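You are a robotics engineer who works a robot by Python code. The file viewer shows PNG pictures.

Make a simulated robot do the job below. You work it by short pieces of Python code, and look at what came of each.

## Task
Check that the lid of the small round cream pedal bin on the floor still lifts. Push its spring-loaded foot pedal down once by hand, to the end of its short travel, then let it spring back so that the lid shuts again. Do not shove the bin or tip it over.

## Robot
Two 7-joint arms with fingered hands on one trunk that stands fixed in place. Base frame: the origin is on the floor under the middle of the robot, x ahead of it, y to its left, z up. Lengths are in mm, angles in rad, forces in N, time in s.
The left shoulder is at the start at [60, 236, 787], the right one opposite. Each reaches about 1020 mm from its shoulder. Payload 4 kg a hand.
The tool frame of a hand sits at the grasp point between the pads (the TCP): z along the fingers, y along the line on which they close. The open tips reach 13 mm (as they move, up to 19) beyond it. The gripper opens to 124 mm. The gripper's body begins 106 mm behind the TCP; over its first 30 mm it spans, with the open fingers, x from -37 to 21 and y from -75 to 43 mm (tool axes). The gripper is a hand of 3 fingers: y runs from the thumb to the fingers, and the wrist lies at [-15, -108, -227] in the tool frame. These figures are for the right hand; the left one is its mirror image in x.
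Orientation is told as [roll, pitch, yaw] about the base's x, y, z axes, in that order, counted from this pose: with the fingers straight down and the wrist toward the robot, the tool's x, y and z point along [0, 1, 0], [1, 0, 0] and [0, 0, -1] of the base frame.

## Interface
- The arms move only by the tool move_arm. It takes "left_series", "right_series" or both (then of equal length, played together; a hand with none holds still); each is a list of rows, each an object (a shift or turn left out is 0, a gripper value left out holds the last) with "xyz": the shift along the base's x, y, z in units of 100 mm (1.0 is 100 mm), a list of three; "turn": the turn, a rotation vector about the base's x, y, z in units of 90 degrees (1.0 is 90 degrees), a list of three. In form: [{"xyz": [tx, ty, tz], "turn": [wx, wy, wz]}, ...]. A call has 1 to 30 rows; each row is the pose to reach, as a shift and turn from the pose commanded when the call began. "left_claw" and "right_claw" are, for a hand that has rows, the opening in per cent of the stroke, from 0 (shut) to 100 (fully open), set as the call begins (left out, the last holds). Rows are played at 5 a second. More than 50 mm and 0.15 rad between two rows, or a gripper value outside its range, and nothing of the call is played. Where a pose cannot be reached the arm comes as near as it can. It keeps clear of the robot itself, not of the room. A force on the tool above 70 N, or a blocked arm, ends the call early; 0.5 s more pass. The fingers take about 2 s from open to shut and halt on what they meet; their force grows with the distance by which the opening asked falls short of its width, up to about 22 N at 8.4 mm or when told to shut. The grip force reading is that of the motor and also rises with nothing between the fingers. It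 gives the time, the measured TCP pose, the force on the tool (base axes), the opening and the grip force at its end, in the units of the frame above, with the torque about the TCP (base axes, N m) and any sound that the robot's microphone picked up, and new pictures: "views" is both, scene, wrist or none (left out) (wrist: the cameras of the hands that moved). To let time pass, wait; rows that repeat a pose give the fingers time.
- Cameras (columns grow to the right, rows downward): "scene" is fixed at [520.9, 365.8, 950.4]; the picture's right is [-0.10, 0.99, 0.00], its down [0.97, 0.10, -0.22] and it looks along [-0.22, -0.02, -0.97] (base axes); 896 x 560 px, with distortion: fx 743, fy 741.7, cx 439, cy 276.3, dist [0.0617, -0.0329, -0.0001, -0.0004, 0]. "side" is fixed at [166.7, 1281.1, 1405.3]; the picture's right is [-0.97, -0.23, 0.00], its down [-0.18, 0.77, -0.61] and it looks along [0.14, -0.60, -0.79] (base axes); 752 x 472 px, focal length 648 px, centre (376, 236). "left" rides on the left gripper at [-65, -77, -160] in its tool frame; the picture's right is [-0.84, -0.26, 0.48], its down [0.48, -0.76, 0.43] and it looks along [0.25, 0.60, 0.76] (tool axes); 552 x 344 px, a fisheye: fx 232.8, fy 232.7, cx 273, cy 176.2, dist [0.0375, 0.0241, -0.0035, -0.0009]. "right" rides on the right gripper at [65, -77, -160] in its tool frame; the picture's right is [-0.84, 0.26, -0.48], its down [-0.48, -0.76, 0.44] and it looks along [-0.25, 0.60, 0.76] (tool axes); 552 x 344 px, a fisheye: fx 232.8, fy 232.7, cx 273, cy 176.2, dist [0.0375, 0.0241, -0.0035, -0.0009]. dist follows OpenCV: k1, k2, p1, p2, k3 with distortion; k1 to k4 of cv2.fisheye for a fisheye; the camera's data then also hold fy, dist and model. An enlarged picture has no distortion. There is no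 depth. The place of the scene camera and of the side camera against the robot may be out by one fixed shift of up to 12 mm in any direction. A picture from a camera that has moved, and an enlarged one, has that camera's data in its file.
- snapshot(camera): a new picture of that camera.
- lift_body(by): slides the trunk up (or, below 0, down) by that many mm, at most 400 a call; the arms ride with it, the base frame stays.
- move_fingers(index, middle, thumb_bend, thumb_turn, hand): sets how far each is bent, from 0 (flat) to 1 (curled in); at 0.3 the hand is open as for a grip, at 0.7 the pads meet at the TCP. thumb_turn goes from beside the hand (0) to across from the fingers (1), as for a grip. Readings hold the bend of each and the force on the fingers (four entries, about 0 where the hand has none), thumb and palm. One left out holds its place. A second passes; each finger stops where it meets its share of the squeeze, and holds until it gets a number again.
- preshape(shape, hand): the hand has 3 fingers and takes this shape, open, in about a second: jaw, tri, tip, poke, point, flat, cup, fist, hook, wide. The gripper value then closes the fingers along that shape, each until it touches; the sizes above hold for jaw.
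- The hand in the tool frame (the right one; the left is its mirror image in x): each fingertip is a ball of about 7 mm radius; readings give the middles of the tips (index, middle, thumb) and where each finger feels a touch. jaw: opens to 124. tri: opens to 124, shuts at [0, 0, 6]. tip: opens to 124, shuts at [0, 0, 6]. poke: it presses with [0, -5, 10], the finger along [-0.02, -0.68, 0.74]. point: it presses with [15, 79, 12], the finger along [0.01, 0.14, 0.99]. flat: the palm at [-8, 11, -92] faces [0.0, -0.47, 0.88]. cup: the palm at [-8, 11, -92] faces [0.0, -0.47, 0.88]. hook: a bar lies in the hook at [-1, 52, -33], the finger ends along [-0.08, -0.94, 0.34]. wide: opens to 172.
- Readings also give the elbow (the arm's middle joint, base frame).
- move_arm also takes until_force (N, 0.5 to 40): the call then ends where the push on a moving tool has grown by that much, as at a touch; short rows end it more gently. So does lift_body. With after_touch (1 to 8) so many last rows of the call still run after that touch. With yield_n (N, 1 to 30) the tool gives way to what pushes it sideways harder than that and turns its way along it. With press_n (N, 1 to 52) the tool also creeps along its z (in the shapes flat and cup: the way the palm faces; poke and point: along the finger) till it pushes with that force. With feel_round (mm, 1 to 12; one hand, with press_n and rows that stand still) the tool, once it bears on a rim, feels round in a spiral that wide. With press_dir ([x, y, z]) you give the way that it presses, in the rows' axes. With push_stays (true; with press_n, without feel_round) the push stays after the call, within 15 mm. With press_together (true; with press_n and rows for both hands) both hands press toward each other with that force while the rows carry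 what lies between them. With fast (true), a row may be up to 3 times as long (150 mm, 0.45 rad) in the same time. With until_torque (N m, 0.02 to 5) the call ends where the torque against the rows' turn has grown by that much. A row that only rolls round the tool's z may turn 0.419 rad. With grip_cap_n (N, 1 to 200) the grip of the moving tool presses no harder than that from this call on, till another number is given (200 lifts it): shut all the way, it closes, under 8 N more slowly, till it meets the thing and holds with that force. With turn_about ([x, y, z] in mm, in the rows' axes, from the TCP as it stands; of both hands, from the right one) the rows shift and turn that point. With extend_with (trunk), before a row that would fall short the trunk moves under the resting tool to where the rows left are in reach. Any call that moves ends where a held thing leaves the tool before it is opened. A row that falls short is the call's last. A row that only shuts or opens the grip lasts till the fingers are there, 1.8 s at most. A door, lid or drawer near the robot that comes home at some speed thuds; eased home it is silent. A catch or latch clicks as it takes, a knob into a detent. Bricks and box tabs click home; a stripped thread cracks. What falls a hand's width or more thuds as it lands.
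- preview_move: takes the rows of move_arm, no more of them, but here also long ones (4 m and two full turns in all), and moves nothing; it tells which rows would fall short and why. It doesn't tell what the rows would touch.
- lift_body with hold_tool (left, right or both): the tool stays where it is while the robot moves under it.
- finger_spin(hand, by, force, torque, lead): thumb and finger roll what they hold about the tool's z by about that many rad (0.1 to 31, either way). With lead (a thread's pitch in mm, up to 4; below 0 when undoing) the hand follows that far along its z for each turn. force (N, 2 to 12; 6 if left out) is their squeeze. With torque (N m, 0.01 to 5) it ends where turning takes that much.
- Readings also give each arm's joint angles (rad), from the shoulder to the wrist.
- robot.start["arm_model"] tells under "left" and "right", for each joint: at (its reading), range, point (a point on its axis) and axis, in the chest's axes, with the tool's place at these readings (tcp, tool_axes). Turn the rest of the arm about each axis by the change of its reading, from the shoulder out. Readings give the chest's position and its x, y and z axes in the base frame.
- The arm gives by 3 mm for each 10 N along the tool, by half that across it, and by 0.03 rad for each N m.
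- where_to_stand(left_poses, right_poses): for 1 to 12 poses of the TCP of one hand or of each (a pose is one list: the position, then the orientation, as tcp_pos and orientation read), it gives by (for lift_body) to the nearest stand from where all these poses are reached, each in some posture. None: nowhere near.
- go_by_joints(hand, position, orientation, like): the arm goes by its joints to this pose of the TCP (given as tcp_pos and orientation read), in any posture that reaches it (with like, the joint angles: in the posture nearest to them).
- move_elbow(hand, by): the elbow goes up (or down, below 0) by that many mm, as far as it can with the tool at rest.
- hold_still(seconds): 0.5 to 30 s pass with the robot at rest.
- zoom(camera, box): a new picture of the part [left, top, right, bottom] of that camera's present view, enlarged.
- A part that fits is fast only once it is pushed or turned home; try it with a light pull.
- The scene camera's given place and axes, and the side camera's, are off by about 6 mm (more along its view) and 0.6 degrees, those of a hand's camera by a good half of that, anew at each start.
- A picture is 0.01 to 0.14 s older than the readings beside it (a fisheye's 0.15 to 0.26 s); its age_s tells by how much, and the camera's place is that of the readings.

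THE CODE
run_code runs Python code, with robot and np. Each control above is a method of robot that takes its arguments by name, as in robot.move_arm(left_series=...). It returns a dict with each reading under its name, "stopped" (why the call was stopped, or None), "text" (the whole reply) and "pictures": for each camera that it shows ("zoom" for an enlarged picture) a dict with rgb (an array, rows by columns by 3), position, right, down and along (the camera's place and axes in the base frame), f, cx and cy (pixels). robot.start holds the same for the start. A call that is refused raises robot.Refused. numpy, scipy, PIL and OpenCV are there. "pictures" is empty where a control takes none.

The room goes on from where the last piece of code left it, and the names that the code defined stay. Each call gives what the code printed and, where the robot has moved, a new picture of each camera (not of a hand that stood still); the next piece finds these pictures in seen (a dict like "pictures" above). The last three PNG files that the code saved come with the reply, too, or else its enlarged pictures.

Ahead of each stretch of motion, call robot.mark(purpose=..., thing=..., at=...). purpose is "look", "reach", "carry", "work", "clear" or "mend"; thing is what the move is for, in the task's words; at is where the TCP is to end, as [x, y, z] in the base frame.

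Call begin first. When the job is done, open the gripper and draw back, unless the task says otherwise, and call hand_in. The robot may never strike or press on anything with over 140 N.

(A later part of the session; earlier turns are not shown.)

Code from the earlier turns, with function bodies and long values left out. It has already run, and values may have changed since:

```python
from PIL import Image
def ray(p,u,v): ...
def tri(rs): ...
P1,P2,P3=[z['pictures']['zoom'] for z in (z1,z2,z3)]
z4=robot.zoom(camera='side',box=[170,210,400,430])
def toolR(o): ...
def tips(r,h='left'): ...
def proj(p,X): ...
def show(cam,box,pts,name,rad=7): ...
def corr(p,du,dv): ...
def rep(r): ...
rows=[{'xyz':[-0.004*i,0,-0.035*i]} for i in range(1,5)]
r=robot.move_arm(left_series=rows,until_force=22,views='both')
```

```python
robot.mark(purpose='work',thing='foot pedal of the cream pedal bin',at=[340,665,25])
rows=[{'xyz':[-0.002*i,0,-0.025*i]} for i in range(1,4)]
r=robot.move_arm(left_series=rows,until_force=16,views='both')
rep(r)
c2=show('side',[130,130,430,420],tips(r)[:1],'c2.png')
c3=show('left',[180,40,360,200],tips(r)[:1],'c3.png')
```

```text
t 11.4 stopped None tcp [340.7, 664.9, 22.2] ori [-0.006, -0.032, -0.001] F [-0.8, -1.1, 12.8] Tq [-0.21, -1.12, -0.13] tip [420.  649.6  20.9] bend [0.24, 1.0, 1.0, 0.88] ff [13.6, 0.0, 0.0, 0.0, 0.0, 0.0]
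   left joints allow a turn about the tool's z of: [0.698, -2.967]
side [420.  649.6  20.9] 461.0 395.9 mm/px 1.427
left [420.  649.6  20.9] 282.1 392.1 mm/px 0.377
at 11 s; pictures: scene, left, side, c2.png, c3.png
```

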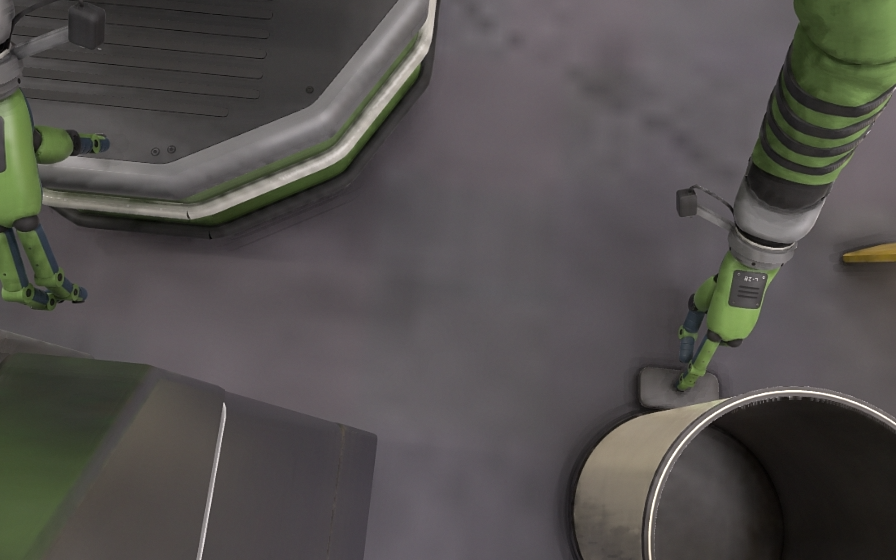

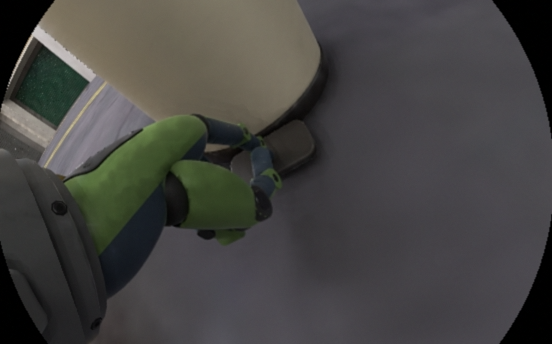

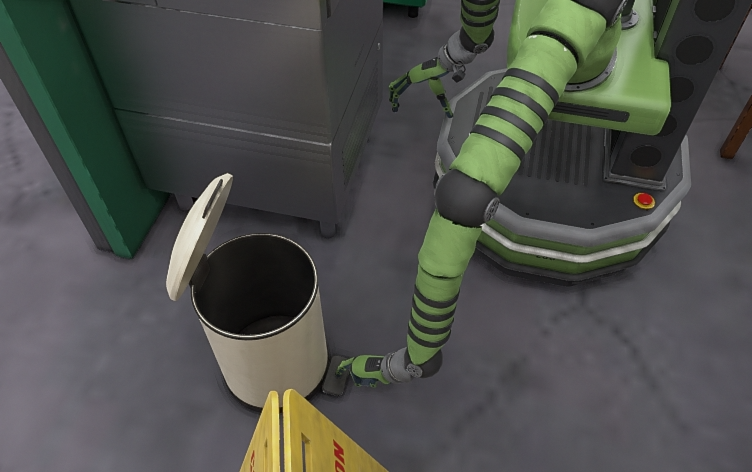

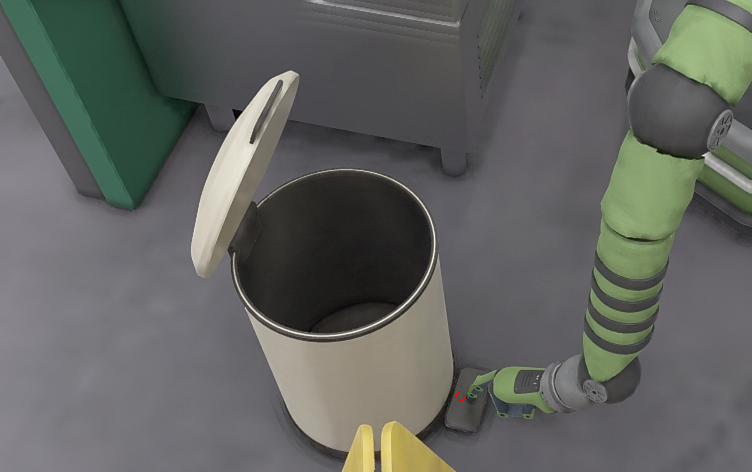

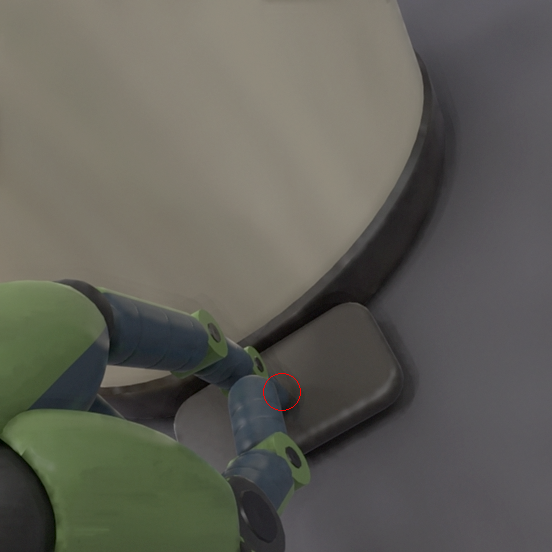

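```python
robot.mark(purpose='work',thing='foot pedal of the cream pedal bin',at=[340,665,20])
rows=[{'xyz':[0,0,-0.02*i]} for i in range(1,3)]
r=robot.move_arm(left_series=rows,until_force=14,views='both')
rep(r)
c2=show('side',[130,130,430,420],tips(r)[:1],'c2.png')
c3=show('left',[180,40,360,200],tips(r)[:1],'c3.png')
```

```text
t 12.4 stopped None tcp [340.6, 666.5, 21.6] ori [-0.006, -0.046, -0.004] F [-1.6, -1.7, 18.5] Tq [-0.27, -1.49, -0.2] tip [419.8 651.   21.4] bend [0.24, 1.0, 1.0, 0.88] ff [17.7, 0.0, 0.0, 0.1, 0.0, 0.0]
   left joints allow a turn about the tool's z of: [0.524, -2.793]
side [419.8 651.   21.4] 460.8 396.7 mm/px 1.426
left [419.8 651.   21.4] 275.8 393.8 mm/px 0.374
at 12 s; pictures: scene, side, c2.png, c3.png
```

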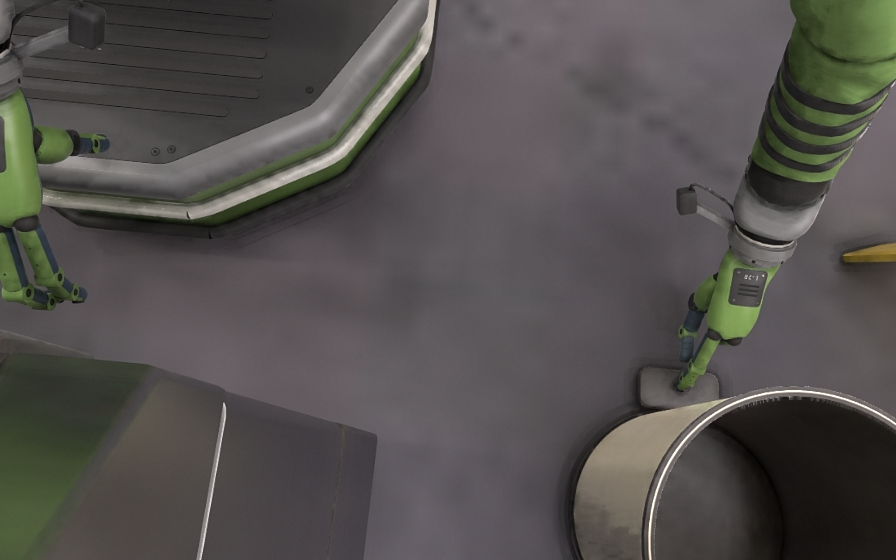

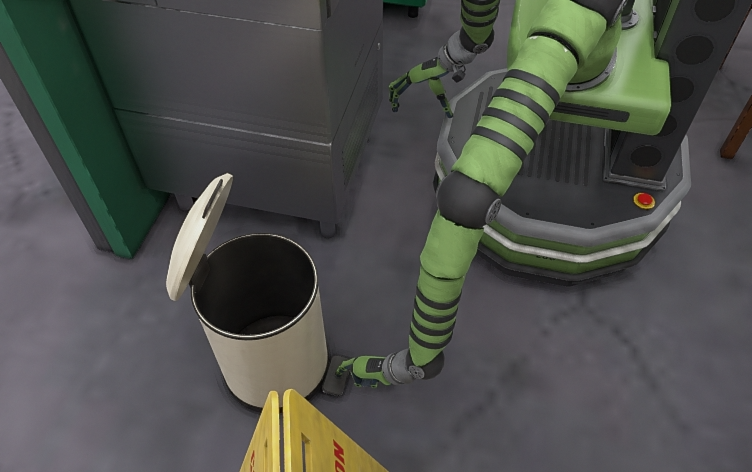

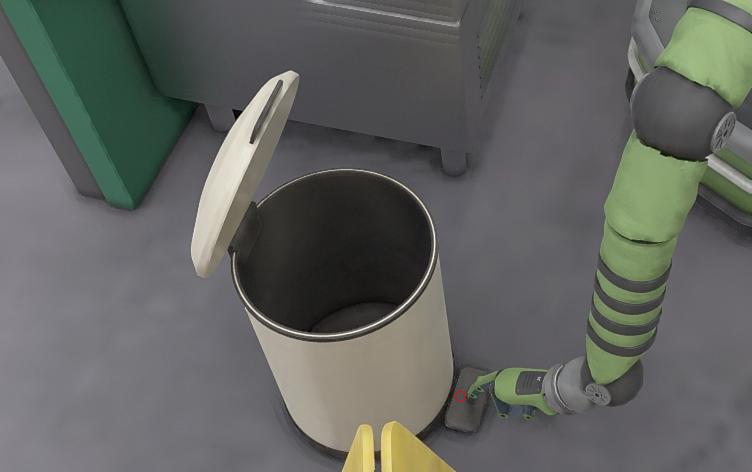

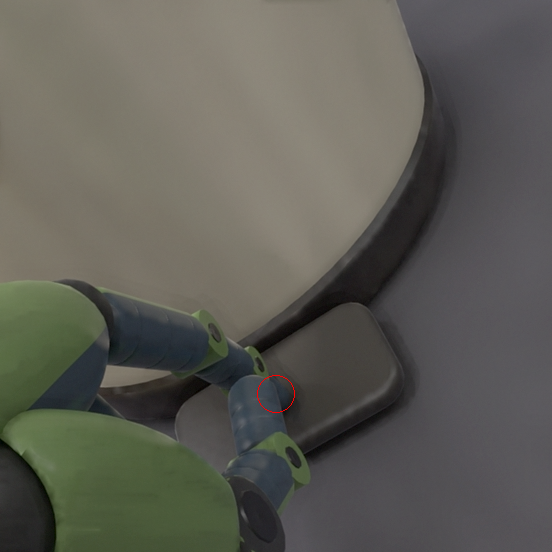

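```python
robot.mark(purpose='clear',thing='foot pedal of the cream pedal bin',at=[240,665,160])
path=[(0,4),(0,10),(0.4,16),(0.8,21),(1.2,26),(1.5,30),(1.8,33.5),(2,37),(2,42),(0,52),(-10,68),(-30,90),(-56,113),(-80,132),(-94,142),(-99,146)]
rows=[{'xyz':[x/100,0,z/100]} for x,z in path]
r=robot.move_arm(left_series=rows,views='both')
rep(r)
c2=show('side',[130,130,430,420],[],'c2.png')
```

```text
t 15.9 stopped None tcp [240.1, 664.5, 161.1] ori [0.001, 0.0, 0.001] F [0.7, 0.1, -0.3] Tq [0.01, 0.0, -0.04] tip [318.8 649.4 156. ] bend [0.24, 1.0, 1.0, 0.88] ff [0.0, 0.0, 0.0, 0.0, 0.0, 0.1]
   left joints allow a turn about the tool's z of: [4.538, -6.283]
   heard: thud
at 16 s; pictures: scene, left, side, c2.png
```

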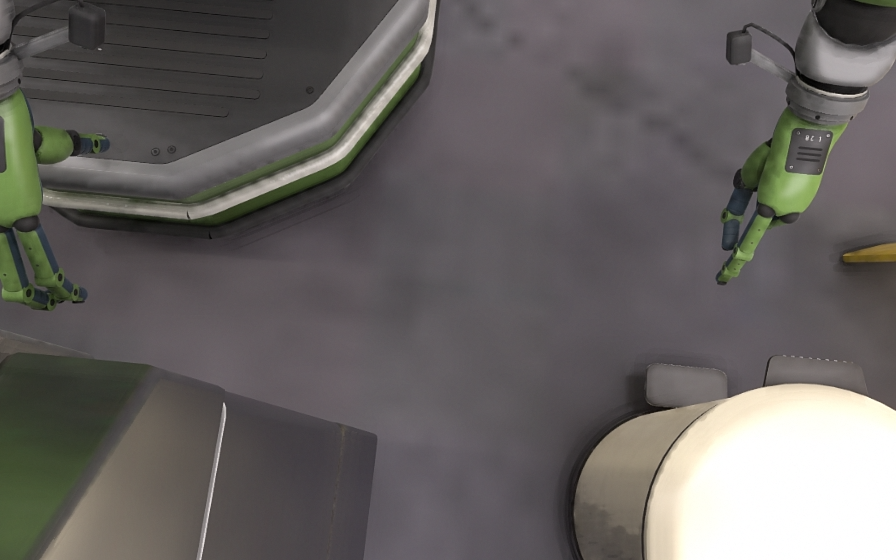

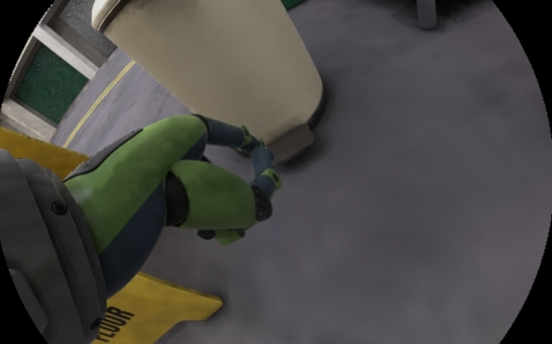

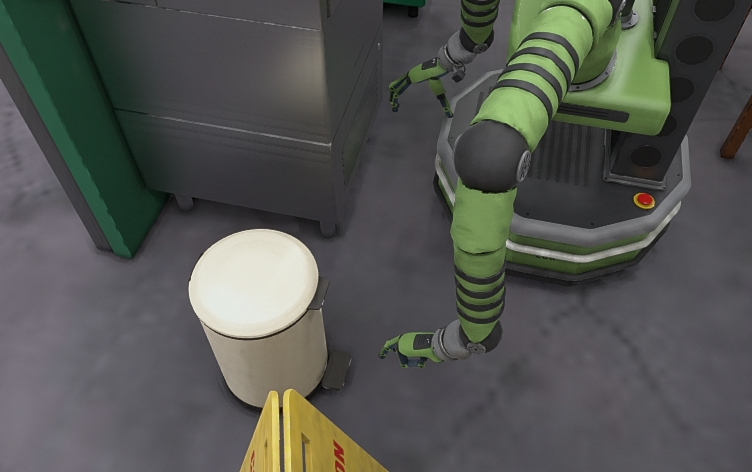

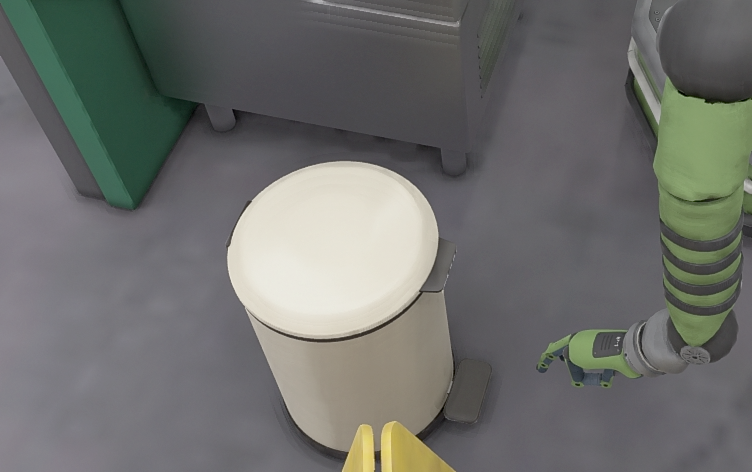

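```python
robot.mark(purpose='clear',thing='foot pedal of the cream pedal bin',at=[240,665,160])
r=robot.preshape(shape='jaw',hand='left'); rep(r); print(r['left_grip_width'])
n1=robot.zoom(camera='scene',box=[600,320,896,505])['pictures']['zoom']['rgb']
n4=robot.zoom(camera='side',box=[170,210,400,430])['pictures']['zoom']['rgb']
import cv2
for a,b,n in ((P1['rgb'],n1,'d1'),(z4['pictures']['zoom']['rgb'][:,:560],n4[:,:560],'d2')):
    ga,gb=[cv2.cvtColor(np.ascontiguousarray(x),cv2.COLOR_RGB2GRAY).astype(np.float32) for x in (a,b)]
    print(cv2.phaseCorrelate(ga,gb))
    Image.fromarray(np.dstack([ga,gb,gb]).astype(np.uint8)).save(n+'.png')
```

```text
t 16.8 stopped None tcp [239.9, 664.4, 160.8] ori [-0.001, 0.002, 0.001] F [-0.2, -0.4, -0.2] Tq [-0.04, 0.0, 0.0] tip [309.6 656.5 155.9] bend [0.3, 0.37, 0.21, 0.98] ff [0.0, 0.0, 0.0, 0.1, 0.1, 0.0]
112.0
((0.04269413672250266, 0.05859851315341302), 0.9344798076299974)
((-0.015228427435772574, 0.013617932628079643), 0.9917522964102251)
at 17 s; pictures: scene, left, side, d1.png, d2.png
```

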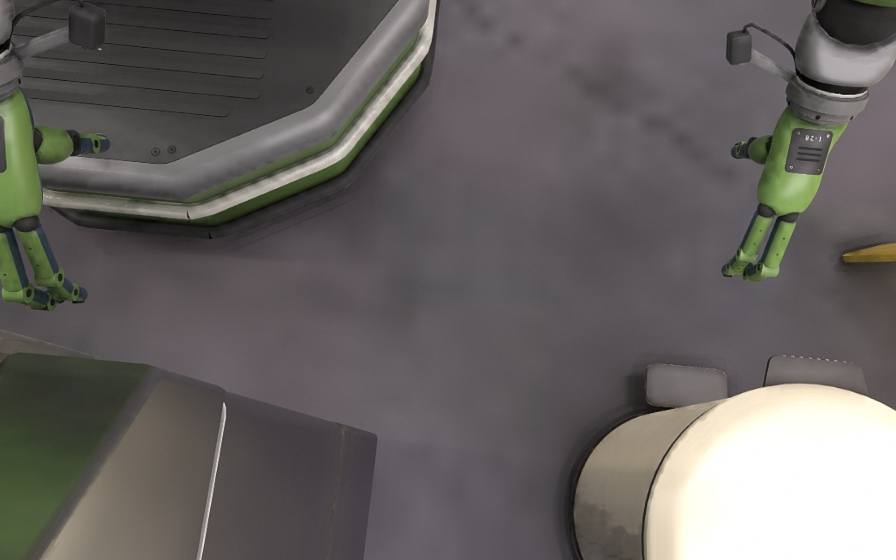

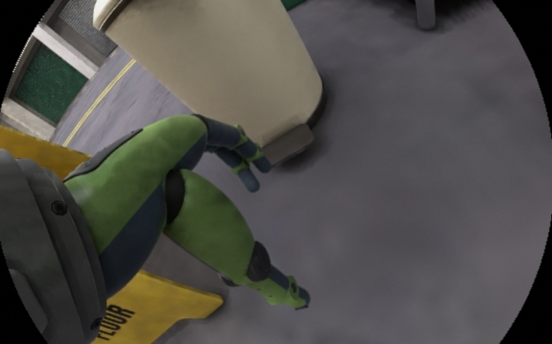

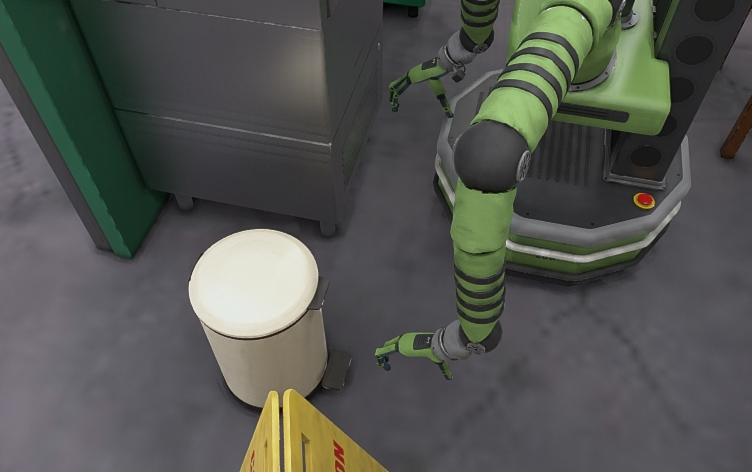

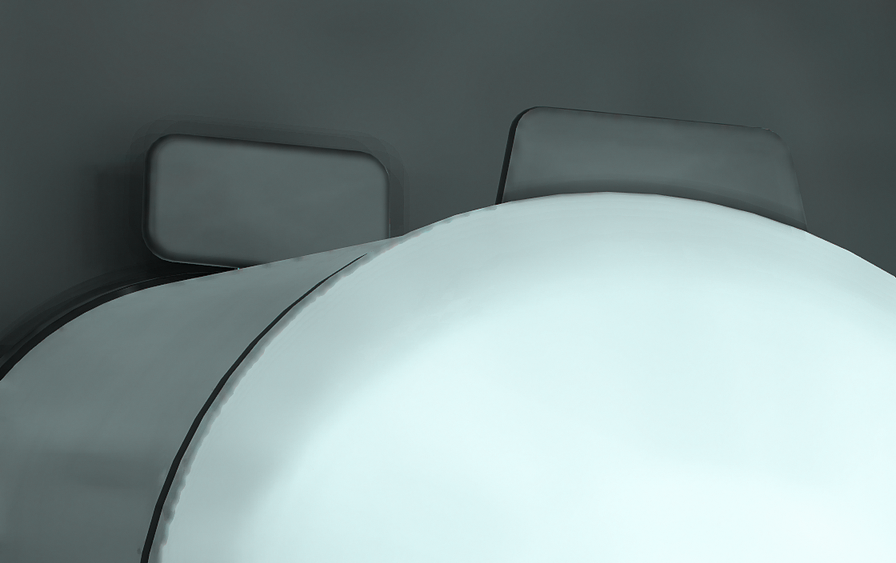

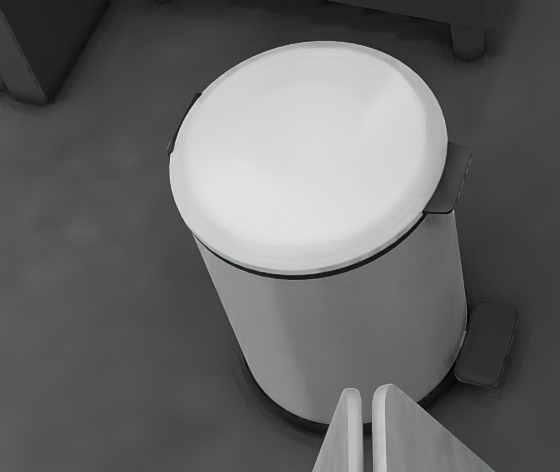

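Request:
hand_in()

```text
Handed in.
```

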